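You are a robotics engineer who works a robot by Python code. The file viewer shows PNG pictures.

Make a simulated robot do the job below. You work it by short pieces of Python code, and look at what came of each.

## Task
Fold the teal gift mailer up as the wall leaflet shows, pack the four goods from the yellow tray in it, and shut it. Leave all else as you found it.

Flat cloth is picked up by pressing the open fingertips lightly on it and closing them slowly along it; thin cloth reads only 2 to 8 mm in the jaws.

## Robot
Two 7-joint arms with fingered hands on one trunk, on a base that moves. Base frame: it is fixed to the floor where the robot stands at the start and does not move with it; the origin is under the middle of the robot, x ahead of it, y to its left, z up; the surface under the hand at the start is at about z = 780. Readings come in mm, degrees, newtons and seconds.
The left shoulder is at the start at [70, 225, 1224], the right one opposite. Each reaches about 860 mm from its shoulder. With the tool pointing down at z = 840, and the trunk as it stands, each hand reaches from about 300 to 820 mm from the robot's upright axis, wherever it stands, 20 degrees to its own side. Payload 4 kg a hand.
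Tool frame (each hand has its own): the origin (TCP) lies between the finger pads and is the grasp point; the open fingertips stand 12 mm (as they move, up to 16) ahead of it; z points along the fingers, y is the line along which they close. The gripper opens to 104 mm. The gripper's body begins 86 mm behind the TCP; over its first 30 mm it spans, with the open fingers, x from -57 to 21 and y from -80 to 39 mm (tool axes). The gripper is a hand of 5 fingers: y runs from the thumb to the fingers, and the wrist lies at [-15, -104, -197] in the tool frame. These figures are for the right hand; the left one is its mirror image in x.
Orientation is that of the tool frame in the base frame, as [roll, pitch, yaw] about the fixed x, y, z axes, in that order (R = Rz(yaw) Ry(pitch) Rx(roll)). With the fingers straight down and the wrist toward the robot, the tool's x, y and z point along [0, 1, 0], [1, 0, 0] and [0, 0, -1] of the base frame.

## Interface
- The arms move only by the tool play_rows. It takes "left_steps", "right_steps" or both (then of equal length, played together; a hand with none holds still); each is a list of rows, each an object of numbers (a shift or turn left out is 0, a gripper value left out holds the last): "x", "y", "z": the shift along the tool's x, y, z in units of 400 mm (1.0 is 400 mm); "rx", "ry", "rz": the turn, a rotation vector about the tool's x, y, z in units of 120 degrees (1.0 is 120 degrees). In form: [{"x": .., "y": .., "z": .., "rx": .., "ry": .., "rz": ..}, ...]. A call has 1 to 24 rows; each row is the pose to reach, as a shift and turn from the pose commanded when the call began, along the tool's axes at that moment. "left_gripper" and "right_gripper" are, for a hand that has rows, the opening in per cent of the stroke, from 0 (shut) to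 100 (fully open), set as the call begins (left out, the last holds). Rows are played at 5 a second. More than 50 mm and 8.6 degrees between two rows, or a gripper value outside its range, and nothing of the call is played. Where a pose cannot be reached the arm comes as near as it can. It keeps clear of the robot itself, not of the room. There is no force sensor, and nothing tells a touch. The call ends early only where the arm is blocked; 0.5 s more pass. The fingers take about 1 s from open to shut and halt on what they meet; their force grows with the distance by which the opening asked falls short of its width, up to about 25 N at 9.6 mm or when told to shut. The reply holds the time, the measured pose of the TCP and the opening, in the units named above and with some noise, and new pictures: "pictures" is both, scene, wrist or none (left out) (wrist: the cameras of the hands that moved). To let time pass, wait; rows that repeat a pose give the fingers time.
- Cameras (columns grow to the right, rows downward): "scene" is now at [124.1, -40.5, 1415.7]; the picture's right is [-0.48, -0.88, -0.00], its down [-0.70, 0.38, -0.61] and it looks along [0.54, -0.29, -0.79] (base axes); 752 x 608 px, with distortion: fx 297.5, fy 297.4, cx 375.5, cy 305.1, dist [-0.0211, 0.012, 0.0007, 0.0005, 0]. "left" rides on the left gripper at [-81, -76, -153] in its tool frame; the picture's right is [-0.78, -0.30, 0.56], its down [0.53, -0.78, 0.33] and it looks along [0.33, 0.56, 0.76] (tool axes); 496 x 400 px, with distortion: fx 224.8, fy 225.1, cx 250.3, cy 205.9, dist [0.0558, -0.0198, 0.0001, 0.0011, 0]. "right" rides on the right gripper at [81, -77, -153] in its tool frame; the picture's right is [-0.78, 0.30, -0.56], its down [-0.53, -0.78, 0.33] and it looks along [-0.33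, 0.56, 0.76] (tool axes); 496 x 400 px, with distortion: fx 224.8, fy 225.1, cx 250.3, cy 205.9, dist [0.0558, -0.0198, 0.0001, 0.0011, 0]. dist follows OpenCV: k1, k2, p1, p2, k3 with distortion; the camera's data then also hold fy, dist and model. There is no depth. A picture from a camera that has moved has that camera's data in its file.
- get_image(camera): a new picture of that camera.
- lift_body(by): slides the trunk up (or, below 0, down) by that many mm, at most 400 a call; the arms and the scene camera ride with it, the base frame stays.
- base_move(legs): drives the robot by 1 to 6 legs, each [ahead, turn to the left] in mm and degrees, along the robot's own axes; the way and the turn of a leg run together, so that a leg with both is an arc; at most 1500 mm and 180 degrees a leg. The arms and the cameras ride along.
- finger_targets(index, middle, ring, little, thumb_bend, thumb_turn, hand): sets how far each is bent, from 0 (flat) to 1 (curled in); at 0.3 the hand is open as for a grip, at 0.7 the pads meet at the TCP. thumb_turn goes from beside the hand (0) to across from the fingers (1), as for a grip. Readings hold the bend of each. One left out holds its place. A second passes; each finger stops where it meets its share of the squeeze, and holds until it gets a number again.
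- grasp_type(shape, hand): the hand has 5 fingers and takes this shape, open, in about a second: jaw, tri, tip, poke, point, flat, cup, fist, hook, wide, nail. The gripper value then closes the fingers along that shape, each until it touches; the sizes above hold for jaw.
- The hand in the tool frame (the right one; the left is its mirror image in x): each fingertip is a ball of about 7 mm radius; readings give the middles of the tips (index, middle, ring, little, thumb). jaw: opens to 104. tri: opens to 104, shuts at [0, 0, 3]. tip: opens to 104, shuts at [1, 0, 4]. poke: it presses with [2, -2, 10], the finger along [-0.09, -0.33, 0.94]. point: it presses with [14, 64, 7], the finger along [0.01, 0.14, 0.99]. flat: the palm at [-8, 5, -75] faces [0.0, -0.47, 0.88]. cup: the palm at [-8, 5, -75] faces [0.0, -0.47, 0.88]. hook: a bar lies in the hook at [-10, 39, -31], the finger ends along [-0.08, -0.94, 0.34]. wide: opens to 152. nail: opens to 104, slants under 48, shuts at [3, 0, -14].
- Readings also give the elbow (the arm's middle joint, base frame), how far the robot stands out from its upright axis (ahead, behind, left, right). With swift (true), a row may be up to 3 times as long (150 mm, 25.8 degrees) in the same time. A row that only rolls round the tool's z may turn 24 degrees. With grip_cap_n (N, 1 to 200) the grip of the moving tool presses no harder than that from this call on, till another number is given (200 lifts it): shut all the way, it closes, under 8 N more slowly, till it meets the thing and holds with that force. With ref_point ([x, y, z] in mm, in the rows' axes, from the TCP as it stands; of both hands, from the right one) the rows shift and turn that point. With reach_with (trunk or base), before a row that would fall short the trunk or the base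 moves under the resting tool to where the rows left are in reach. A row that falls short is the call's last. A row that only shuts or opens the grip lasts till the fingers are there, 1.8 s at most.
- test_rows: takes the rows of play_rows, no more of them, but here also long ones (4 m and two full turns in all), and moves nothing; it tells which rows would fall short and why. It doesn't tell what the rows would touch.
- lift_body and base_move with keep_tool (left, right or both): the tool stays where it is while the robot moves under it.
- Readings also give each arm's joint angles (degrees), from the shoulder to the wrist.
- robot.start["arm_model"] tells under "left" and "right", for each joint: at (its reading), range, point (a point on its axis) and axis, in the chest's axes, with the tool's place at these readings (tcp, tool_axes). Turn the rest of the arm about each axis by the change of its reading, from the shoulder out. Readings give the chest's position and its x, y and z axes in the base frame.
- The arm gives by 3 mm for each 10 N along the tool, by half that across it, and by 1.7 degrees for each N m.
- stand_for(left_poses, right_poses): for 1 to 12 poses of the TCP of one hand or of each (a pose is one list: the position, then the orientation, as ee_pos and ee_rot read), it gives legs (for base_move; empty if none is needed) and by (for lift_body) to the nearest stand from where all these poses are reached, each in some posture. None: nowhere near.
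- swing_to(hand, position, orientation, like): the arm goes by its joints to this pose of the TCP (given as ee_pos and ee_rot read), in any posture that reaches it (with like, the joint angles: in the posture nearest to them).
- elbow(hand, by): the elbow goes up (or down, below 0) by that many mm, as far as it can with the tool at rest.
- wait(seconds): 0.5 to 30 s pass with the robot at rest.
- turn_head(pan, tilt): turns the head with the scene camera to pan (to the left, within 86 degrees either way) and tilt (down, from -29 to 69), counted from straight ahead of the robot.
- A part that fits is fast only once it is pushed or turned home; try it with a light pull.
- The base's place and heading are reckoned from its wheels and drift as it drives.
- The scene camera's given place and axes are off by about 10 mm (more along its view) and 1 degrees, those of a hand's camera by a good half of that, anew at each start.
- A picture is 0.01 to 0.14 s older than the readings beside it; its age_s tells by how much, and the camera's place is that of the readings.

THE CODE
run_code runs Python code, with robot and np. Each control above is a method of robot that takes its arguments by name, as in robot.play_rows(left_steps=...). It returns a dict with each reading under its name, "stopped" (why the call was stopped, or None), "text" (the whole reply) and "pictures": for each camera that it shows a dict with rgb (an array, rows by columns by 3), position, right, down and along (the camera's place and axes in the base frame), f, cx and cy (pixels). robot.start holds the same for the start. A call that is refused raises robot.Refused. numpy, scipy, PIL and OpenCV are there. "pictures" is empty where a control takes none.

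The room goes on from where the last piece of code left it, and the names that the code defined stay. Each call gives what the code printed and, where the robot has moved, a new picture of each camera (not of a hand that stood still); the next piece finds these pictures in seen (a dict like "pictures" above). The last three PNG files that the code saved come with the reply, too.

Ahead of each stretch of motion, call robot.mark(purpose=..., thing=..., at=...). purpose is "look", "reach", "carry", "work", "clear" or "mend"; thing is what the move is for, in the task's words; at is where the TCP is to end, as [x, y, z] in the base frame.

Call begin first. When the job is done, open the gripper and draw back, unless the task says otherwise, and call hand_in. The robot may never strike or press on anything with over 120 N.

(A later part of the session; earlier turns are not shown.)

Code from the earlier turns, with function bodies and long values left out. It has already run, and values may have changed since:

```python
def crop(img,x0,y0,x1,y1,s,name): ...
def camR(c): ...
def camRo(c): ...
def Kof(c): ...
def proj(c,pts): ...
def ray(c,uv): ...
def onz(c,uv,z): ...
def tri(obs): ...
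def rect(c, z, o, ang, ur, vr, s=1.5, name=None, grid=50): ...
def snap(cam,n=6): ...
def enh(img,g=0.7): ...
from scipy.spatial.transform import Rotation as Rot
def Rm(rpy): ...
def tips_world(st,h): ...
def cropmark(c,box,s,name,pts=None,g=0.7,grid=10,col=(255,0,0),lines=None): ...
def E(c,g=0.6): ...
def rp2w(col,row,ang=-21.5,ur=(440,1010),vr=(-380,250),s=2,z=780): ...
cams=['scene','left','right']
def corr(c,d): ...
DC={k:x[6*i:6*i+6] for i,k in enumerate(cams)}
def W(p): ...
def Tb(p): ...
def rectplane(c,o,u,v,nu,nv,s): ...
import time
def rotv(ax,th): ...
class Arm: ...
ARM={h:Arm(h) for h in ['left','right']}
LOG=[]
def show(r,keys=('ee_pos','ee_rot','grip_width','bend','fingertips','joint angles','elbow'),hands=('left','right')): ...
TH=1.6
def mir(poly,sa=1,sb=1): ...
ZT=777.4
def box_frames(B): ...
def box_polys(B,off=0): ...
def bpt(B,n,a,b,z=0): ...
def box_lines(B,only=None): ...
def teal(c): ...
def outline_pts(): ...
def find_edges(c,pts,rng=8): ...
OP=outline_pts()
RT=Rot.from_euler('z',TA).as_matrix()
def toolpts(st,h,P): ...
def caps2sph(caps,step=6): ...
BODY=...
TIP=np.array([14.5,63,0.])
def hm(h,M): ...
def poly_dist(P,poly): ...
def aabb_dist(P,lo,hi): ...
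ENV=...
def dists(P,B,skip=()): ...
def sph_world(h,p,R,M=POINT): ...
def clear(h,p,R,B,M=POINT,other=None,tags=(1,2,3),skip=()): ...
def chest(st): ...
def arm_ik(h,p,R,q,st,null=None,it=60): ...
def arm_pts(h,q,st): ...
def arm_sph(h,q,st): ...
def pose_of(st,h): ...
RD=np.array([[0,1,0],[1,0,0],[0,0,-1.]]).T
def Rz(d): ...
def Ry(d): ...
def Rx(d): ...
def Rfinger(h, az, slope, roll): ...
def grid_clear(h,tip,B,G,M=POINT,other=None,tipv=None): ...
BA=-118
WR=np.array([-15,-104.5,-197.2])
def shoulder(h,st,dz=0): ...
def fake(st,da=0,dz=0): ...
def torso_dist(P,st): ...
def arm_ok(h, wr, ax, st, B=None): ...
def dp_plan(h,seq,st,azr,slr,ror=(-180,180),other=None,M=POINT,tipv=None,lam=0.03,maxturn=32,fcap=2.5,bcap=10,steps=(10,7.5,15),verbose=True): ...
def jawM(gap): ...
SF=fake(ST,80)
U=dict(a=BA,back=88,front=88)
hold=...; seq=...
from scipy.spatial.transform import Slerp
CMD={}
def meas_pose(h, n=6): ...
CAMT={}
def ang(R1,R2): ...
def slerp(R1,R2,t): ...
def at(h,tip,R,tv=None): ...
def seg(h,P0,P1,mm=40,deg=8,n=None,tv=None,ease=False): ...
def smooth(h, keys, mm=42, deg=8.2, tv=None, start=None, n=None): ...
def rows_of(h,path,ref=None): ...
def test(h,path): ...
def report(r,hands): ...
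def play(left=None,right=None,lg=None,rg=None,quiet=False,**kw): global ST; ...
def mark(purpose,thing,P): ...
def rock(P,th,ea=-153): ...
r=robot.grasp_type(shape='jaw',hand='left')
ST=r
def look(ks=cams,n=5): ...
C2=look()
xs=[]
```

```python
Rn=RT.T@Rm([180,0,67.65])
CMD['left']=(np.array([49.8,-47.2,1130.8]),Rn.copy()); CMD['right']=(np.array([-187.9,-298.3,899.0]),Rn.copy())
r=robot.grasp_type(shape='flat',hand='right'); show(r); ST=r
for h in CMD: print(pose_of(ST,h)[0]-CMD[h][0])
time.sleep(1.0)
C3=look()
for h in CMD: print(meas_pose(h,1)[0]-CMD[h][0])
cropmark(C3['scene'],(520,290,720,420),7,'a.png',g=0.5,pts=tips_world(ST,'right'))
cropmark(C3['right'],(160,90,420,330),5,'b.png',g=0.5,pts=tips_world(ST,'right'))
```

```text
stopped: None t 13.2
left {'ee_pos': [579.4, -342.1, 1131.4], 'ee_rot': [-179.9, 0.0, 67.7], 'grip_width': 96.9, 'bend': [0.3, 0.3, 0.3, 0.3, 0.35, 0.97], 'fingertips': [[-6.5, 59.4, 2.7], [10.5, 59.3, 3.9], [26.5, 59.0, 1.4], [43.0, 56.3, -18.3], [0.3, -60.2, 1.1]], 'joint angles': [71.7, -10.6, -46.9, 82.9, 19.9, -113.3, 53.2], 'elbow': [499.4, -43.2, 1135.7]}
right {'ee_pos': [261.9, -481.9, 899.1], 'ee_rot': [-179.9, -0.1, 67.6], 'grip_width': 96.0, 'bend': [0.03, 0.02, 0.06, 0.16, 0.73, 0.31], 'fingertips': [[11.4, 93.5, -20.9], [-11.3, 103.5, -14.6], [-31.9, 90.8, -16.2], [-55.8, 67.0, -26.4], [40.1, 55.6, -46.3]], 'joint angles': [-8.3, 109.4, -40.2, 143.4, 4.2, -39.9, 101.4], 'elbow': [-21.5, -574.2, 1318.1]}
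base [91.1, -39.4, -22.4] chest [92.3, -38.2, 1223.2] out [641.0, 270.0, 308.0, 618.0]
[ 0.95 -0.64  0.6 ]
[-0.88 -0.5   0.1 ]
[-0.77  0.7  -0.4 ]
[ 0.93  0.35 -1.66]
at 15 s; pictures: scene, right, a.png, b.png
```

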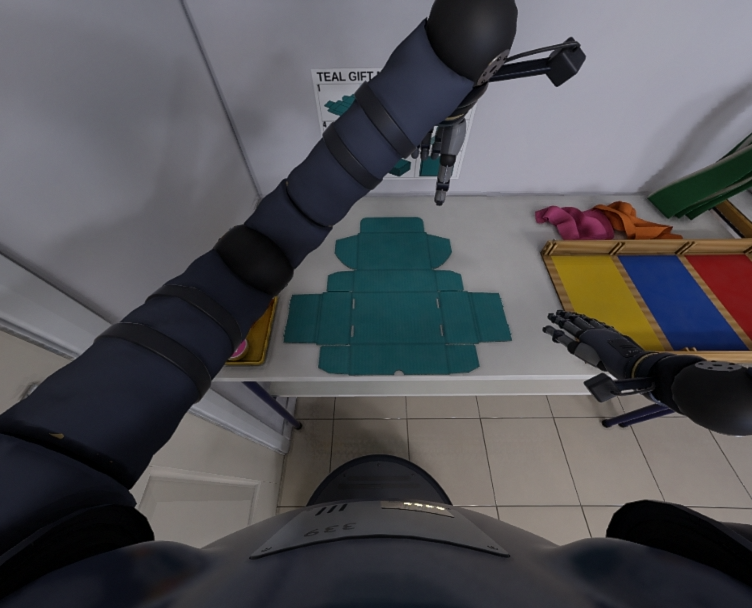

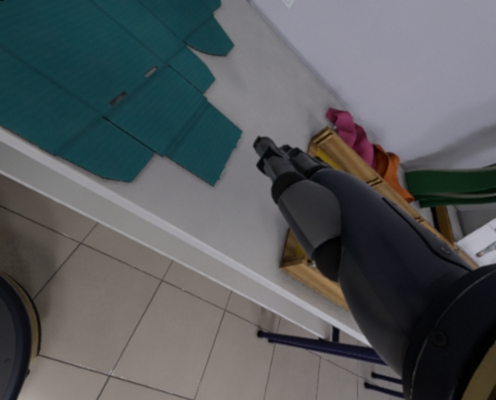

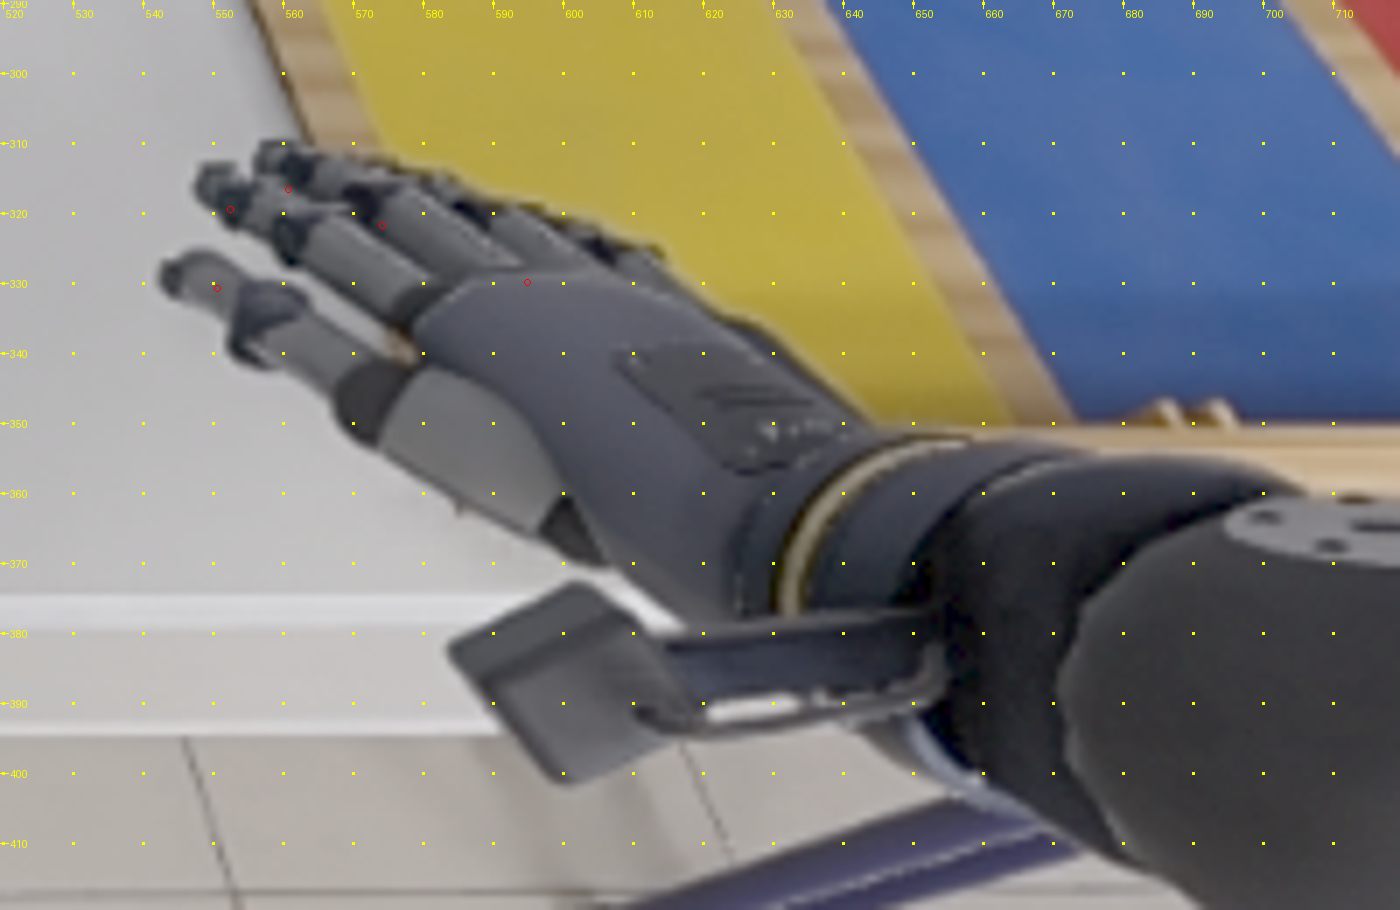

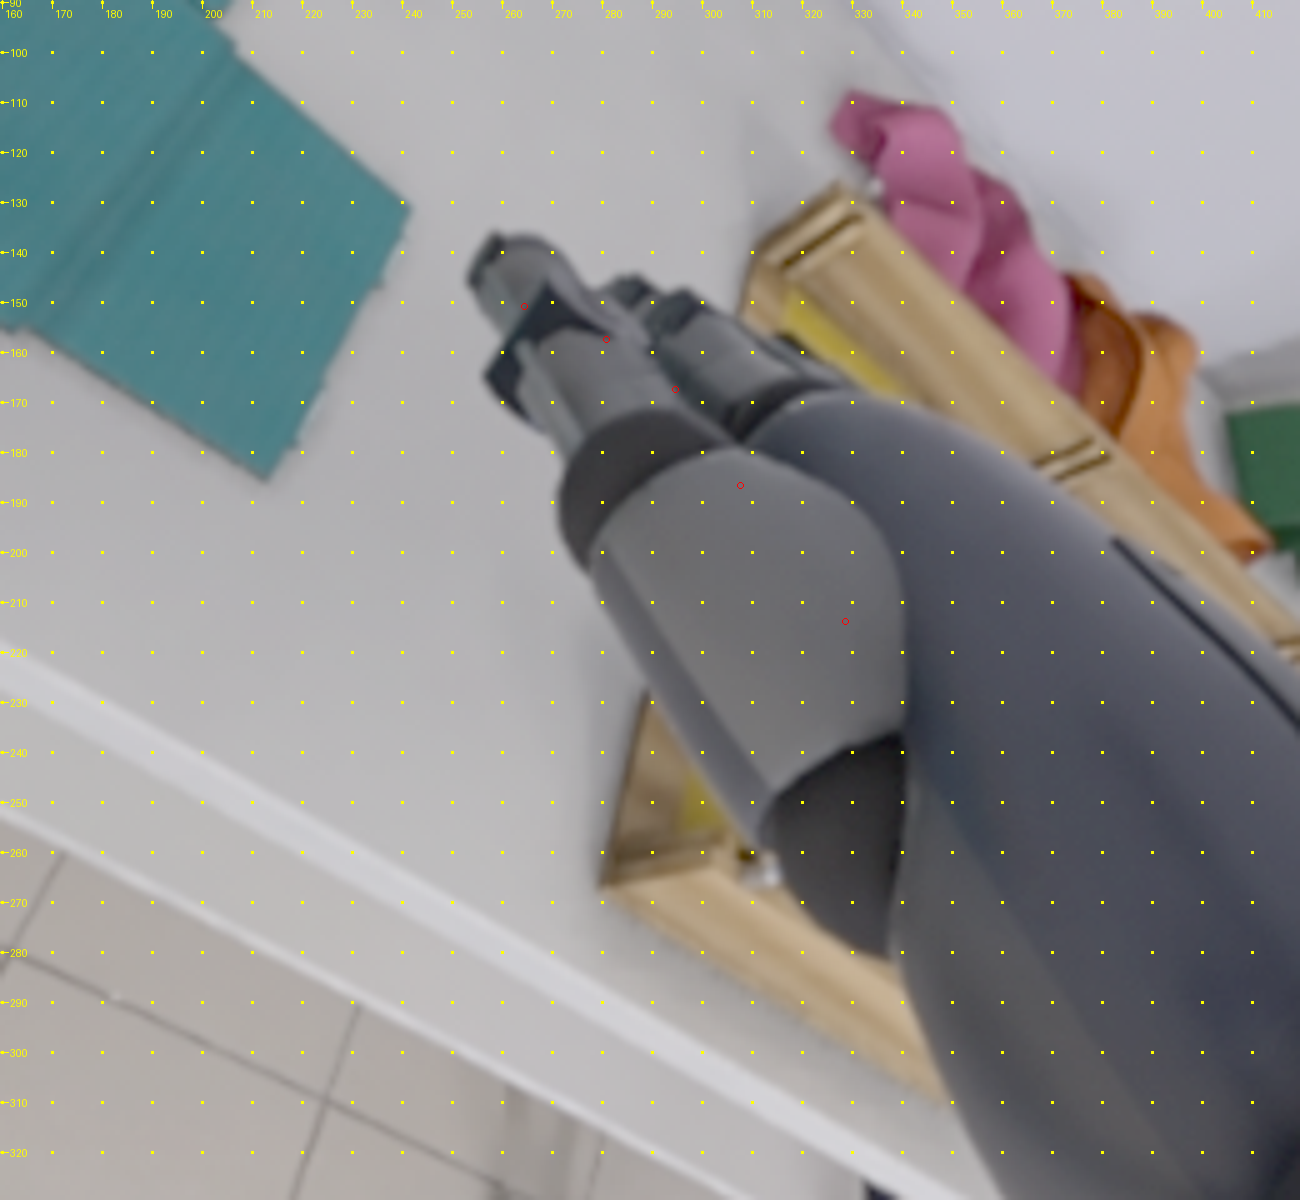

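```python
fl=[]
for K_,T_ in [((12,29,-77),(11.4,97,-24)),((-10,29,-80),(-11,106,-17)),((-29,25,-80),(-33,97,-22)),((-48,17,-84),(-56,78,-38))]:
    K_=np.array(K_,float);T_=np.array(T_,float); m=K_+(T_-K_)*0.85
    fl+=[(K_,10,m,8,1),(m,7.5,T_,7,0)]
fl+=[((14,-28,-98),17,(36,14,-76),12,2),((36,14,-76),11,(42,66,-52),9,1)]
FLAT=caps2sph(fl+BODY); MT=np.array([-11,106,-17.])
def Rflat(h,az,slope,roll):
    f=np.array([0,.78,.626]); f/=np.linalg.norm(f); x=np.array([1.,0,0]); y=np.cross(f,x)
    Fw=np.c_[[0,1,0],[0,0,1],[1,0,0]].astype(float)
    return Rz(az)@Ry(slope)@Rx(roll if h=='right' else -roll)@Fw@np.c_[x,y,f].T
def simarm(h,path,q=None,B=None,st=None,every=3,M=None):
    st=ST if st is None else st; q=np.array(st[h+'_joint angles']) if q is None else q
    for i,(p,R) in enumerate(path):
        q,e=arm_ik(h,p,R,q,st)
        if i%every==0 or i==len(path)-1:
            A=arm_sph(h,q,st); D=dists(A[:,:3],B); d=sorted((round(float((v-A[:,3]).min())),n) for n,v in D.items())[0]
            print('  ',i,q.round(),'err %.1f'%e,'elbow',arm_pts(h,q,st)[1].round(),d,'' if M is None else clear(h,p,R,B,M)[:2])
    return q
ent=dict(a=BA,tilt=27,back=-5)
print('entry')
for sl in (3,6,9):
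  for ro in (158,170):
    R=Rflat('right',90,sl,ro)
    print(sl,ro,[clear('right',*at('right',(14,b,ZT+z),R,MT),ent,FLAT)[0] for b,z in ((-200,35),(-140,35),(-90,35),(-90,55))])
BW=[(dict(a=BA,tilt=27,back=-5),(90,3,158)),(dict(a=BA,tilt=18,back=18),(92,4,144)),(dict(a=BA,tilt=9,back=42),(94,6,129)),(dict(a=BA,back=68),(98,10,112)),(dict(a=BA,back=90),(100,15,90)),(dict(a=BA,back=122),(100,20,65))]
keys=[]
for B,o in BW:
    P=at('right',bpt(B,'back',74.5+70,-88,-7.8),Rflat('right',*o),MT); keys.append(P)
    print(o,clear('right',*P,B,FLAT),np.linalg.norm(P[0]+P[1]@WR-shoulder('right',ST)).round())
READY=at('right',(14,-205,ZT+40),Rflat('right',90,6,162),MT)
mid=at('right',(-20,-230,ZT+110),slerp(CMD['right'][1],READY[1],0.6),MT)
pathR=smooth('right',[mid,READY],tv=MT); print(len(pathR),ang(CMD['right'][1],READY[1]))
simarm('right',pathR,M=FLAT,B={})
print(test('right',pathR+smooth('right',keys,start=READY,tv=MT)))
```

```text
entry
3 158 [(-72.3, 'rack', 2), (-48.6, 'rack', 2), (-10.3, 'table', 2), (1.4, 'rack', 2)]
3 170 [(-72.0, 'rack', 2), (-48.6, 'rack', 2), (-10.0, 'table', 2), (-3.4, 'earBR', 1)]
6 158 [(-57.8, 'rack', 2), (-48.0, 'rack', 2), (2.0, 'rack', 2), (0.2, 'earBR', 1)]
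6 170 [(-57.5, 'rack', 2), (-47.9, 'rack', 2), (2.1, 'rack', 2), (-7.5, 'earBR', 1)]
9 158 [(-43.4, 'rack', 2), (-42.6, 'rack', 2), (3.8, 'rack', 2), (-4.0, 'earBR', 1)]
9 170 [(-43.1, 'rack', 2), (-42.3, 'rack', 2), (3.9, 'rack', 2), (-9.4, 'earBR', 1)]
(90, 3, 158) [(-9.6, 'earBR', 1), (-7.9, 'dustR', 1), (-3.6, 'back', 1)] 617.0
(92, 4, 144) [(-7.9, 'earBR', 1), (-7.6, 'dustR', 1), (-2.8, 'back', 1)] 623.0
(94, 6, 129) [(-7.8, 'dustR', 1), (-5.8, 'earBR', 1), (-1.7, 'back', 1)] 622.0
(98, 10, 112) [(-5.6, 'dustR', 1), (-0.8, 'earBR', 1), (0.1, 'back', 1)] 616.0
(100, 15, 90) [(1.6, 'back', 1), (1.7, 'dustR', 1), (1.7, 'lid', 1)] 583.0
(100, 20, 65) [(3.9, 'back', 1), (3.9, 'earBR', 1), (4.1, 'lid', 1)] 539.0
18 136.36196867421762
   0 [-10. 112. -34. 142.  15. -35.  99.] err 0.0 elbow [-408. -489. 1331.] (272, 'rack') [(117.4, 'rack', 1), (140.6, 'table', 1)]
   3 [-28. 136. -19. 131.  52.   0.  97.] err 0.0 elbow [-317. -412. 1419.] (269, 'rack') [(124.3, 'rack', 1), (137.1, 'inR', 1)]
   6 [-40. 146. -17. 113.  32.  34. 138.] err 0.1 elbow [-255. -367. 1417.] (248, 'rack') [(124.4, 'inR', 1), (125.7, 'table', 1)]
   9 [-56. 145. -11.  93.  33.  62. 153.] err 0.0 elbow [-212. -369. 1359.] (203, 'rack') [(108.6, 'inR', 1), (110.2, 'table', 1)]
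   12 [-65. 142.   0.  70.  36.  86. 168.] err 120.3 elbow [-201. -382. 1315.] (210, 'rack') [(85.3, 'inR', 1), (86.8, 'table', 1)]
   15 [-65. 146.  -3.  57.  54. 110. 171.] err 347.5 elbow [-189. -364. 1320.] (270, 'rack') [(15.4, 'rack', 2), (46.9, 'inR', 1)]
   17 [-65. 145.   0.  53.  60. 114. 171.] err 475.8 elbow [-191. -366. 1320.] (289, 'rack') [(-52.8, 'rack', 2), (9.2, 'table', 2)]
right hand would fall short: row 12, 13, 14 (row 12: joint 6 at its end (1 is at the shoulder); short by 14.0 mm and 5.0 degrees; another posture of the arm reaches the last pose; with reach_with the robot looks for a place from which the rows are in reach)
at 17 s; pictures: scene
```

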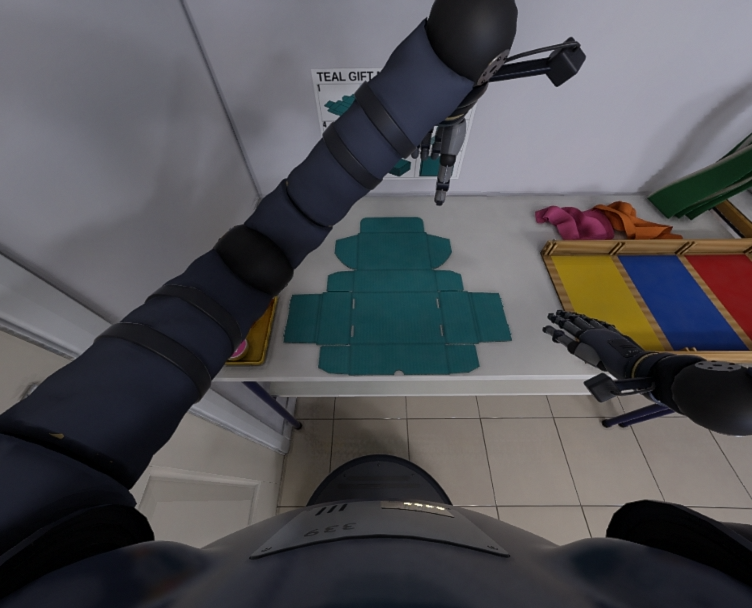

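```python
for nm,o in [('rackFLtop',[(C3['scene'],(584,349)),(C3['right'],(280,267))]),('rackBL',[(C3['scene'],(551,241)),(C3['right'],(327,127))]),('rackBLbot',[(C3['scene'],(542.5,254)),(C3['right'],(310,142))])]:
    p,e=tri(o); print(nm,Tb(p),e)
del ENV['rack']
ENV['rackF']=((-140,-1200,700),(-100,-418,ZT+62)); ENV['rackB']=((190,-1200,700),(230,-418,ZT+62)); ENV['rack0']=((-140,-1200,700),(230,-418,ZT+16))
def Rjaw(h,az,slope,roll):
    Fw=np.c_[[0,1,0],[0,0,1],[1,0,0]].astype(float)
    return Rz(az)@Ry(slope)@Rx(roll if h=='right' else -roll)@Fw
Rfinger=Rjaw
def mt(g): return np.array([-11,g/2,4.])
holdL=lambda th: sph_world('left',*rock((np.array([BA-32,-5,ZT+TH+10.5]),RD),th),jawM(60))
g=70
print('back wall')
seq=[(B,bpt(B,'back',74.5+r_,-95,-7.8)) for B,r_ in [(dict(a=BA,tilt=22,back=-5),80),(dict(a=BA,tilt=11,back=22),80),(dict(a=BA,back=48),80),(dict(a=BA,back=70),80),(dict(a=BA,back=95),80),(dict(a=BA,back=120),80)]]
dp_plan('right',seq,ST,(70,130),(-15,45),ror=(45,200),M=jawM(g),tipv=mt(g),other=holdL(0),steps=(10,7.5,10))
hold=sph_world('left',np.array([BA+22,30,ZT+12]),RD,jawM(16))
U=dict(a=BA,back=88)
print('front wall')
seq=[(B,bpt(B,'front',-74.5-55,-75,-7.8)) for B in [dict(U,front=f) for f in (0,25,50,75,100,125)]]
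dp_plan('right',seq,ST,(0,90),(-30,45),ror=(60,220),other=hold,M=jawM(g),tipv=mt(g),steps=(10,7.5,10))
```

```text
rackFLtop [ 222.5  -951.2    83.77] [1.2452539396713447, 0.9685776735974212]
rackBL [ 208.1  -427.9   823.62] [1.362800390669324, 1.4795623689895936]
rackBLbot [ 215.76 -435.66  764.31] [0.7718924626150298, 0.8143915593166602]
back wall
cost 9.7
   [110. -15. 155.] finger 0.9 body 9.3 arm 20 sw 110 [ 27. -95. 835.]
   [110. -15. 145.] finger 3.4 body 6.5 arm 31 sw 110 [ 26. -95. 836.]
   [120.   -7.5 135. ] finger 4.1 body 15.9 arm 28 sw 110 [ 16. -95. 832.]
   [130.   0. 115.] finger 5.5 body 12.6 arm 32 sw 110 [ -9. -95. 851.]
   [130.    7.5  95. ] finger 6.0 body 17.1 arm 35 sw 110 [-43. -95. 859.]
   [130.  15.  85.] finger 4.1 body 14.9 arm 39 sw 110 [-77. -95. 851.]
front wall
cost 1.7
   [ 30.  -22.5 190. ] finger 2.2 body 36.1 arm 34 sw 30 [-248.  -75.  770.]
   [ 20. -15. 200.] finger 5.7 body 39.5 arm 17 sw 90 [-246.  -75.  794.]
   [ 20.   -7.5 200. ] finger 6.8 body 43.1 arm 18 sw 20 [-234.  -75.  815.]
   [ 20.   -7.5 200. ] finger 4.8 body 48.9 arm 24 sw 20 [-214.  -75.  829.]
   [ 20.   0. 200.] finger 2.8 body 55.0 arm 34 sw 30 [-191.  -75.  834.]
   [ 10.   0. 200.] finger 2.4 body 46.8 arm 18 sw 20 [-167.  -75.  828.]
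at 17 s; pictures: none, as the robot has not moved
```

```python
def lim_null(h,w=0.02):
    rg=ARM[h].rng; mid=rg.mean(1); half=(rg[:,1]-rg[:,0])/2
    return lambda q:-w*((q-mid)/half)**5*3
def margin(h,q): rg=ARM[h].rng; return np.minimum(q-rg[:,0],rg[:,1]-q)
def families(h,P,st=None,n=40,seed=0):
    st=ST if st is None else st; rs=np.random.RandomState(seed); rg=ARM[h].rng; out=[]
    for i in range(n):
        q,e=arm_ik(h,*P,rs.uniform(rg[:,0],rg[:,1]),st,null=lim_null(h,0.05),it=90)
        if e<0.5 and all(np.abs(q-o).max()>25 for o in out): out.append(q)
    return sorted(out,key=lambda q:-margin(h,q).min())
def follow(h,path,q,st=None,w=0.03,every=3,B=None):
    st=ST if st is None else st; worst=99
    for i,(p,R) in enumerate(path):
        q,e=arm_ik(h,p,R,q,st,null=lim_null(h,w),it=16); worst=min(worst,margin(h,q).min()-e)
        if every and (i%every==0 or i==len(path)-1):
            A=arm_sph(h,q,st); D=dists(A[:,:3],B); D['torso']=torso_dist(A[:,:3],st)+np.where(np.arange(len(A))<4,200,0); d=sorted((round(float((v-A[:,3]).min())),n) for n,v in D.items())[0]
            print('  ',i,q.round(),'err %.1f'%e,'elbow',arm_pts(h,q,st)[1].round(),d)
    return q,worst
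TV=mt(70); MJ=jawM(70)
BW=[(dict(a=BA,tilt=22,back=-5),(105,-10,157)),(dict(a=BA,tilt=11,back=22),(108,-10,147)),(dict(a=BA,back=48),(115,-5,133)),(dict(a=BA,back=70),(120,2,116)),(dict(a=BA,back=95),(122,9,98)),(dict(a=BA,back=120),(124,16,86))]
keys=[at('right',bpt(B,'back',74.5+80,-95,-7.8),Rjaw('right',*o),TV) for B,o in BW]
for (B,o),P in zip(BW,keys): print(clear('right',*P,B,MJ,other=holdL(B.get('tilt',0))))
READY=at('right',(40,-205,ZT+42),Rjaw('right',100,-8,158),TV)
print('ready',[clear('right',*READY,B,MJ) for B in ({},dict(a=-60),dict(a=BA),dict(a=BA,tilt=22))])
pth=smooth('right',keys,start=READY,tv=TV)
for q in families('right',READY):
    print(q.round(),arm_pts('right',q,ST)[1].round(),follow('right',pth,q,every=0))
```

```text
[(-0.4, 'earBR', 2), (0.3, 'dustR', 1), (0.3, 'lid', 1)]
[(1.7, 'earBR', 2), (2.6, 'dustR', 1), (2.8, 'lid', 1)]
[(3.2, 'dustR', 1), (3.3, 'lid', 1), (4.8, 'earBR', 1)]
[(4.1, 'dustR', 1), (4.1, 'lid', 1), (5.3, 'back', 1)]
[(4.9, 'back', 1), (4.9, 'dustR', 1), (4.9, 'earBR', 1)]
[(2.9, 'back', 1), (3.0, 'earBR', 1), (5.5, 'dustR', 1)]
ready [[(14.9, 'inR', 1), (16.5, 'table', 1), (32.8, 'rimR', 1)], [(16.2, 'inR', 1), (16.5, 'table', 1), (35.7, 'rimR', 1)], [(16.5, 'table', 1), (45.7, 'earBR', 1), (60.9, 'inR', 1)], [(16.5, 'table', 1), (48.1, 'earBR', 1), (60.3, 'dustR', 1)]]
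[  45.   42.  -58.   42.  -46.   80. -136.] [-255. -387. 1050.] (array([   8.1 ,   14.6 ,   10.47,   79.37,  -87.76,   98.77, -171.  ]), np.float64(-95.8514209144126))
[  38.   36.  -30.   42.  -69.   87. -131.] [-265. -364. 1017.] (array([   8.11,   14.55,   10.53,   79.37,  -87.82,   98.82, -171.  ]), np.float64(-95.84152071626988))
[ 36.  33. -19.  42. 101. -91.  50.] [-265. -351. 1006.] (array([  7.25,  29.7 ,  -8.38,  80.25, 110.64, -83.02, -17.12]), np.float64(26.312280230686184))
[  74.   39. -139.   42. -159.  -75.   21.] [-195. -375. 1134.] (array([  73.19,   50.92, -130.77,   80.24, -156.29,  -59.36,  -71.57]), np.float64(5.328098801123971))
[  65.    6.  113.   42.  -48. -110.   12.] [-151. -229. 1080.] (array([  79.69,   -4.58,  143.58,   80.25,  -74.32, -114.  ,  -96.13]), np.float64(-1.64174717266454))
[  67.    6.  118.   42.  126.  109. -169.] [-148. -233. 1088.] (array([  29.05,  -20.93,   82.81,  100.38,  163.  ,  114.  , -171.  ]), np.float64(-531.4780519567944))
at 17 s; pictures: none, as the robot has not moved
```

```python
def simswing(h,q0,q1,M,B,st=None,n=10,other=None):
    st=ST if st is None else st; c,Rc=chest(st)
    for t in np.linspace(0,1,n+1):
        q=np.array(q0)*(1-t)+np.array(q1)*t; p,R,_,_=ARM[h].fk(q); P=(Rc@p+c,Rc@R)
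        A=arm_sph(h,q,st); d=sorted((round(float((v-A[:,3]).min())),nm) for nm,v in dists(A[:,:3],B).items())[0]
        print('  %.1f'%t,P[0].round(),clear(h,*P,B,M,other=other)[0],d)
UPR=(READY[0]+np.array([-25,-15,70]),READY[1])
qU,e=arm_ik('right',*UPR,np.array([36,33,-19,42,101,-91,50.]),ST,null=lim_null('right')); print(qU,e)
simswing('right',ST['right_joint angles'],qU,jawM(118),{},other=np.vstack([sph_world('left',*CMD['left'],jawM(118)),arm_sph('left',np.array(ST['left_joint angles']),ST)]))
L0=(np.array([-32,-5,ZT+TH+10.5]),RD)
pl=smooth('left',[(L0[0]+[0,0,12],RD)])+smooth('left',[(L0[0]+[BA,0,0],RD),rock((L0[0]+[BA,0,0],RD),22)],start=L0)
follow('left',pl,np.array(ST['left_joint angles']),every=2)
print(test('left',pl))
```

```text
[ 29.02  42.77 -18.26  62.9  109.56 -89.93  62.53] 1.7746513607328528e-05
  0.0 [-188. -298.  899.] (107.7, 'rackF', 1) (269, 'rackF')
  0.1 [-147. -343.  889.] (62.9, 'rackF', 1) (236, 'rackF')
  0.2 [-118. -381.  878.] (46.4, 'rackF', 1) (209, 'rackF')
  0.3 [ -98. -405.  865.] (37.6, 'rackF', 1) (190, 'rackF')
  0.4 [ -84. -415.  851.] (27.6, 'rackF', 1) (177, 'rackF')
  0.5 [ -72. -407.  839.] (17.6, 'rackF', 1) (169, 'rackF')
  0.6 [ -59. -383.  832.] (2.5, 'rack0', 1) (161, 'rackF')
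  0.7 [ -43. -348.  836.] (-0.2, 'rack0', 1) (153, 'rackF')
  0.8 [ -25. -306.  853.] (14.3, 'table', 1) (140, 'rackF')
  0.9 [  -5. -265.  884.] (33.2, 'table', 1) (124, 'rackF')
  1.0 [  14. -229.  925.] (64.2, 'inR', 1) (106, 'rackF')
   0 [  70.   -7.  -52.   86.   24. -111.   58.] err 0.0 elbow [-136.  217. 1126.] (56, 'torso')
   2 [  66.    1.  -63.   94.   26. -105.   67.] err 0.0 elbow [-142.  258. 1095.] (65, 'torso')
   4 [ 61.   6. -73.  98.  25. -99.  75.] err 0.0 elbow [-155.  287. 1067.] (50, 'handle')
   6 [ 55.   9. -80.  98.  19. -91.  80.] err 0.0 elbow [-175.  306. 1038.] (29, 'handle')
   8 [ 49.  11. -84.  95.  13. -85.  83.] err 0.0 elbow [-197.  314. 1011.] (21, 'handle')
   10 [ 44.  12. -87. 103.   7. -91.  87.] err 0.0 elbow [-220.  320.  988.] (12, 'handle')
   12 [ 38.  12. -91. 110.  -2. -98.  91.] err 0.0 elbow [-246.  320.  965.] (12, 'handle')
   14 [ 32.  12. -96. 109. -24. -99.  92.] err 0.0 elbow [-277.  319.  944.] (14, 'handle')
   15 [ 28.  12. -95. 108. -32. -98.  91.] err 0.0 elbow [-295.  319.  933.] (16, 'handle')
every row is in reach
at 19 s; pictures: scene
```

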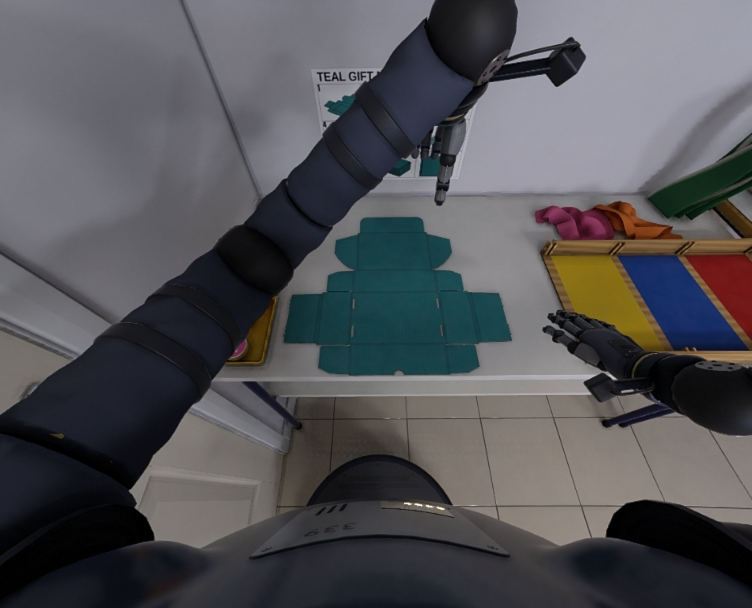

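```python
UPR=(READY[0]+np.array([-30,0,160]),READY[1])
qU,e=arm_ik('right',*UPR,np.array([36,33,-19,42,101,-91,50.]),ST,null=lim_null('right')); print(qU,e)
oth=np.vstack([sph_world('left',*CMD['left'],jawM(118)),arm_sph('left',np.array(ST['left_joint angles']),ST)])
simswing('right',ST['right_joint angles'],qU,jawM(118),{},other=oth)
def swing(h,P,like):
    global ST
    r=robot.swing_to(hand=h,position=[float(x) for x in W(P[0])],orientation=[float(x) for x in Rot.from_matrix(RT@P[1]).as_euler('xyz',degrees=True)],like=[float(x) for x in like])
    ST=r; CMD[h]=P; report(r,[h]); LOG.append(r['text'])
    if r['stopped']: CMD[h]=pose_of(r,h); raise RuntimeError('stopped')
c,Rc=chest(ST); worst=99
for t in np.linspace(0,1,21):
    q=np.array(ST['right_joint angles'])*(1-t)+qU*t; p,R,_,_=ARM['right'].fk(q); worst=min(worst,clear('right',Rc@p+c,Rc@R,{},jawM(118),other=oth)[0][0])
print(worst)
if worst>35:
    mark('reach','teal gift mailer',READY)
    robot.grasp_type(shape='jaw',hand='right')
    swing('right',UPR,qU)
```

```text
[ 30.04  48.12 -16.21  77.45 113.53 -89.04  76.84] 1.2867562893937547e-05
  0.0 [-188. -298.  899.] (107.7, 'rackF', 1) (269, 'rackF')
  0.1 [-151. -333.  893.] (70.9, 'rackF', 1) (243, 'rackF')
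  0.2 [-122. -360.  887.] (51.9, 'rackF', 1) (222, 'rackF')
  0.3 [-100. -376.  880.] (45.3, 'rackF', 1) (209, 'rackF')
  0.4 [ -83. -379.  874.] (39.3, 'rackF', 1) (202, 'rackF')
  0.5 [ -68. -368.  872.] (33.2, 'rackF', 1) (200, 'rackF')
  0.6 [ -52. -344.  877.] (35.0, 'rackF', 1) (201, 'rackF')
  0.7 [ -36. -311.  892.] (57.7, 'rackF', 1) (200, 'rackF')
  0.8 [ -19. -275.  921.] (80.9, 'table', 1) (193, 'rackF')
  0.9 [  -4. -240.  963.] (110.3, 'inR', 1) (181, 'rackF')
  1.0 [   9. -214. 1015.] (154.2, 'inR', 1) (167, 'rackF')
32.9
at 19 s; pictures: none, as the robot has not moved
```

```python
mark('reach','teal gift mailer',READY)
robot.grasp_type(shape='jaw',hand='right')
swing('right',UPR,qU)
mark('reach','teal gift mailer',L0)
r=play(left=smooth('left',[(np.array([0,-20,ZT+165]),RD)]),right=smooth('right',[(READY[0]+[-8,0,60],READY[1])]),lg=44,rg=54)
```

```text
stopped: None t 23.0 chest z 1223.4
  right tcp [   9.3 -215.7 1014.2] off [ 0.6 -1.3 -0.9] 0.1 deg w 99.6 idx [  34.8 -201.3  962.3] thumb [ -11.1 -225.9 1070.3] elbow [-316. -420. 1039.] 
     q [29.8, 47.7, -15.4, 77.5, 112.8, -89.5, 77.1] bend [0.3, 0.3, 0.3, 0.32, 0.11, 0.98]
stopped: None t 24.8 chest z 1223.4
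  left tcp [  0.2 -18.6 941.3] off [ 0.2  1.4 -1.1] 0.3 deg w 46.4 idx [ 30.1 -24.3 936.9] thumb [-30.8 -18.5 938.6] elbow [-152.  299. 1077.] 
     q [63.0, 7.5, -76.1, 98.7, 27.3, -97.2, 78.2] bend [0.53, 0.53, 0.52, 0.52, 0.52, 1.0]
  right tcp [  29.6 -214.2  914.7] off [-1.1  0.2 -0.4] 0.2 deg w 54.1 idx [  45.7 -203.4  885.2] thumb [  17.2 -218.4  947.3] elbow [-291. -386. 1016.] 
     q [32.1, 39.7, -20.2, 58.8, 107.5, -89.4, 61.4] bend [0.49, 0.49, 0.48, 0.49, 0.5, 1.0]
at 25 s; pictures: scene, right, left
```

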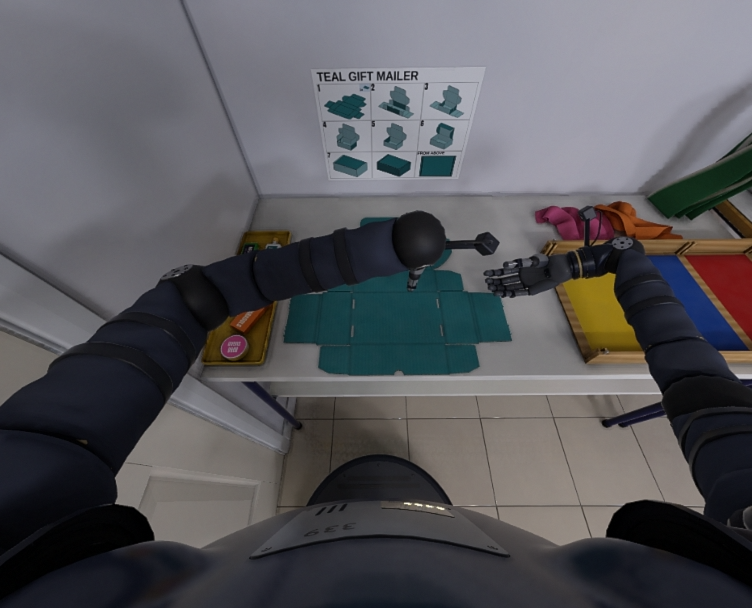

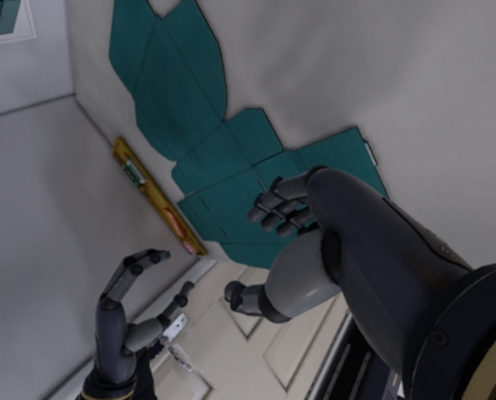

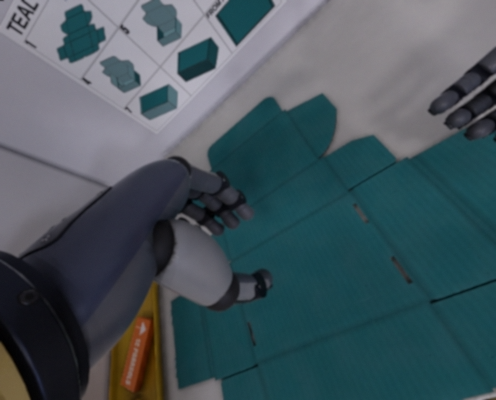

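```python
C4=look()
TLw=tips_world(ST,'left')
cropmark(C4['right'],(70,230,250,400),7,'a.png',g=0.7,pts=np.vstack([TLw,W(np.array([[-265,455,1070],[-307,455,1071],[-286,400,1030],[-410,400,1030]]))]))
cropmark(C4['left'],(150,80,496,400),3.5,'b.png',g=0.6,pts=np.vstack([TLw,tips_world(ST,'right')]),lines=box_lines({}),grid=0)
for k in cams:
    e=find_edges(C4[k],OP,10)
    if len(e)<15: continue
    A=np.array([[nn[0],nn[1],-p[1]*nn[0]+p[0]*nn[1],1] for p,nn,uv,s in e]); y=np.array([s for *_,s in e])
    x=np.linalg.lstsq(A,y,rcond=None)[0]; print(k,len(e),x[:2],np.degrees(x[2]),x[3],np.std(A@x-y))
cropmark(C4['right'],(100,0,400,280),4,'c.png',g=0.6,lines=box_lines({}),grid=0)
print(ST['left_fingertips'],ST['stands out'])
```

```text
scene 70 [-0.44  0.75] 0.04034269063041653 1.5880484073308963 0.7270901922644067
left 59 [-1.03  1.58] -0.025273932508454416 2.185515195525501 1.1514132813030837
right 66 [-3.17  0.79] 0.16033071957444744 1.562959199434047 0.7794452251762775
[[-5.8, 29.9, 4.3], [10.9, 30.1, 3.9], [26.9, 30.7, -0.5], [43.2, 32.7, -12.8], [0.3, -31.0, 2.8]] [594.0, 270.0, 308.0, 530.0]
at 25 s; pictures: a.png, b.png, c.png
```

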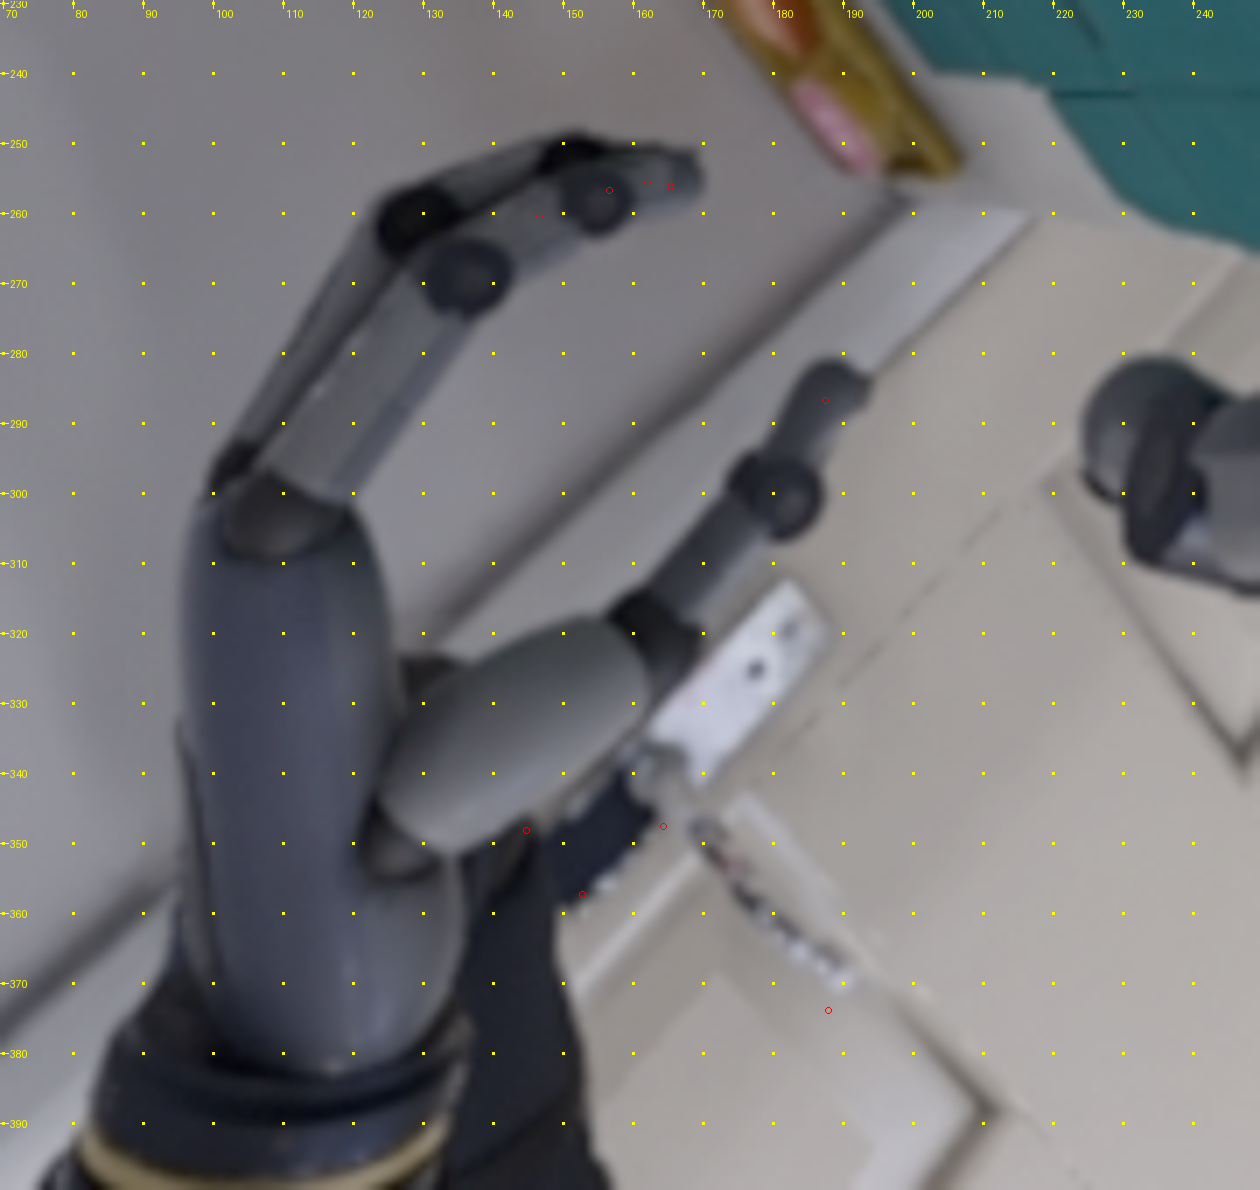

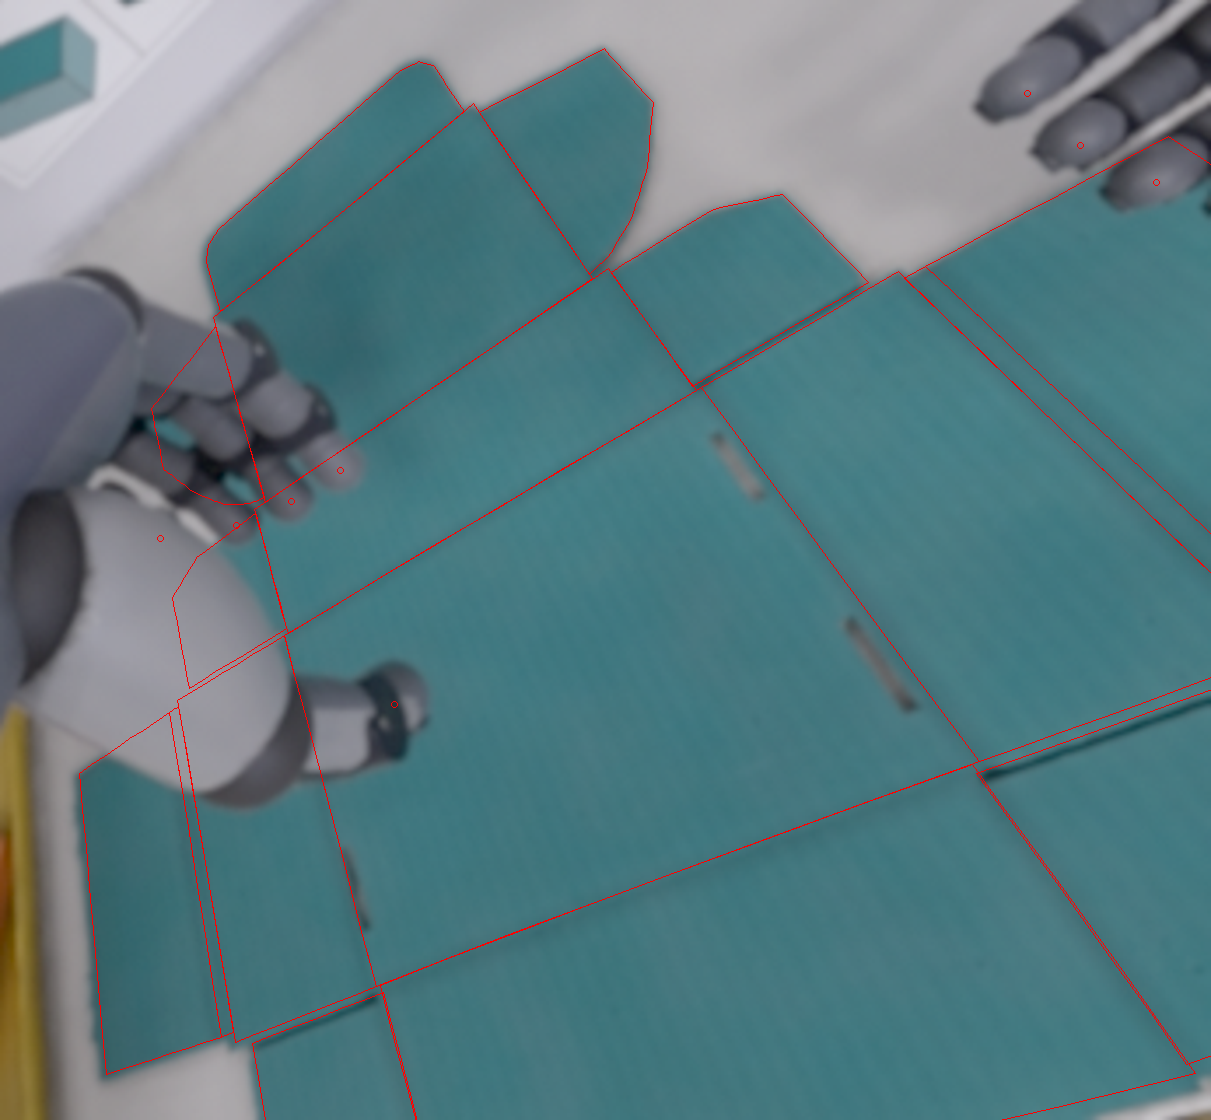

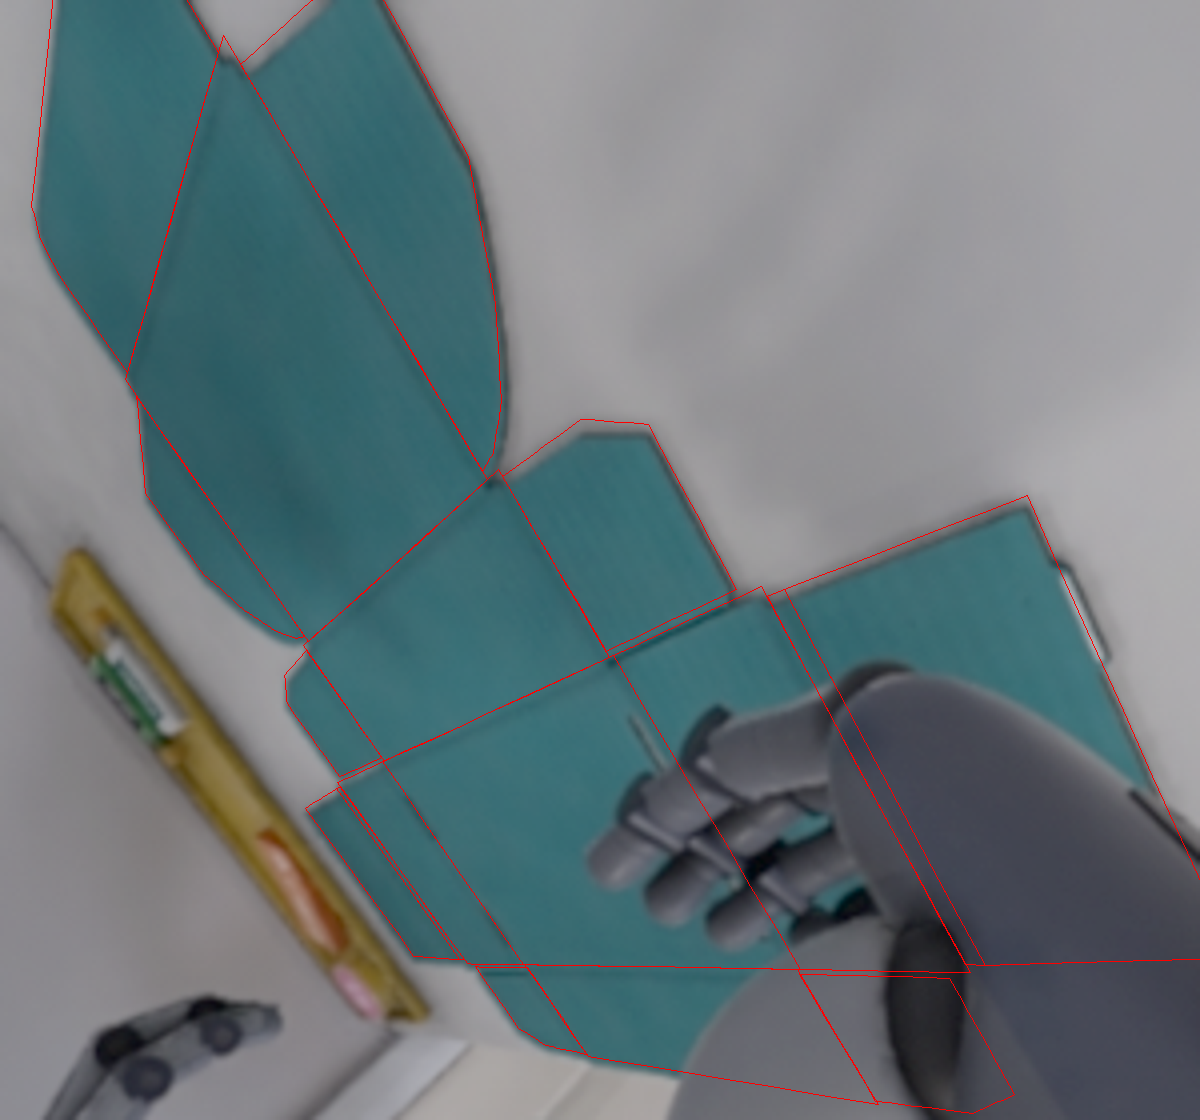

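```python
pL,RL=pose_of(ST,'left'); c=C4['right']; o=(Tb(c['position'])-pL)@RL
for nm,uv,x in [('iMCP',(109,303),-12),('iPIP',(136,269),-9),('iDIP',(154.5,258.5),-7),('itip',(165,255.5),-6),('mMCP',(105,298),10),('mPIP',(129,261.5),10),('mDIP',(151.5,253),11),('tbase',(127,348),0),('tMCP',(163,321),0),('tIP',(181,300.5),0),('ttip',(188,286),0),('palm back',(95,330),0),('palm front',(125,320),-12)]:
    d=ray(c,uv)[0]@RT@RL; print(nm,(o+d*(x-o[0])/d[0]).round(1))
for uv in [(169,347),(190,370)]:
    d=ray(c,uv)[0]@RT; oo=Tb(c['position']); print(oo+d*(400-oo[1])/d[1])
ENV['handle']=((-430,388,995),(-265,460,1045))
```

```text
iMCP [-12.   30.2 -78.8]
iPIP [ -9.   42.2 -34. ]
iDIP [-7.  37.3 -8.7]
itip [-6.  30.9  4.5]
mMCP [ 10.   33.8 -79.9]
mPIP [ 10.   53.1 -33.5]
mDIP [11.  43.  -4.9]
tbase [  0.  -33.5 -97.5]
tMCP [  0.  -42.4 -49.6]
tIP [  0.  -39.7 -15.9]
ttip [  0.  -30.7   4. ]
palm back [   0.    12.5 -107. ]
palm front [-12.    0.2 -78.8]
[-296.41  400.   1020.42]
[-407.28  400.   1019.38]
at 25 s; pictures: none, as the robot has not moved
```

```python
def jawM(gap):
    y=gap/2; cp=[]
    for K_,pp,dd,T_ in [((12,30,-78),(9,27.5+.47*y,-34),(7,11.5+.83*y,-9),(6,y,4)),((-10,33,-80),(-10,38.5+.47*y,-34),(-11,18+.8*y,-6),(-11,y,4)),
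                        ((-29,28,-81),(-29,34+.47*y,-36),(-28,16+.8*y,-10),(-27.5,y,0)),((-48,18,-84),(-46,24+.45*y,-45),(-44,12+.8*y,-26),(-43,y+1,-14))]:
        cp+=[(K_,10,pp,9.5,1),(pp,9.5,dd,8,1),(dd,7.5,T_,7,0)]
    mc=(0,-(33+.31*y),-50); ip=(0,-(17+.75*y),-16)
    cp+=[((0,-33,-97),17,mc,12.5,2),(mc,11,ip,10,1),(ip,9,(0,-y,3),7.5,0)]
    return caps2sph(cp+BODY)
MJ=jawM(68); TV=mt(68)
holdL=lambda th: sph_world('left',*rock((np.array([BA-32,-5,ZT+TH+10.5]),RD),th),jawM(60))
READY=at('right',(40,-205,ZT+46),Rjaw('right',100,-6,158),TV)
print([clear('right',*READY,B,MJ) for B in ({},dict(a=BA),dict(a=BA,tilt=22))])
L0=(np.array([-32,-5,ZT+TH+11-3]),RD)
mark('reach','teal gift mailer',L0)
pl=smooth('left',[(L0[0]+[0,0,14],RD)])+[(L0[0]+[0,0,6],RD),(L0[0]+[0,0,2],RD),L0]
r=play(left=pl,right=smooth('right',[READY],mm=15))
print(r['left_fingertips'],r['stands out'])
```

```text
[[(9.3, 'inR', 1), (10.9, 'table', 1), (28.3, 'rimR', 1)], [(10.9, 'table', 1), (42.9, 'earBR', 1), (61.2, 'inR', 1)], [(10.9, 'table', 1), (50.5, 'earBR', 1), (60.5, 'dustR', 1)]]
stopped: None t 27.6 chest z 1222.4
  left tcp [-31.9  -4.2 794.7] off [0.1 0.8 7.7] 0.4 deg w 45.6 idx [ -2.2 -10.1 791.1] thumb [-62.9  -3.7 792.1] elbow [-192.  315. 1013.] 
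     q [50.4, 10.8, -86.7, 93.6, 14.1, -83.6, 85.2] bend [0.52, 0.53, 0.52, 0.52, 0.53, 1.0]
  right tcp [  39.7 -212.9  857.8] off [ 0.8  0.1 -0.6] 0.2 deg w 54.4 idx [  56.1 -203.1  828.2] thumb [  27.  -216.4  890. ] elbow [-266. -357. 1009.] 
     q [36.0, 34.4, -22.9, 44.4, 103.3, -89.0, 50.9] bend [0.49, 0.49, 0.48, 0.49, 0.5, 1.0]
[[-6.0, 29.7, 3.7], [10.9, 30.1, 3.9], [27.4, 29.5, 1.2], [43.2, 32.7, -12.8], [0.7, -31.0, 2.5]] [604.0, 270.0, 324.0, 529.0]
at 28 s; pictures: scene, right, left
```

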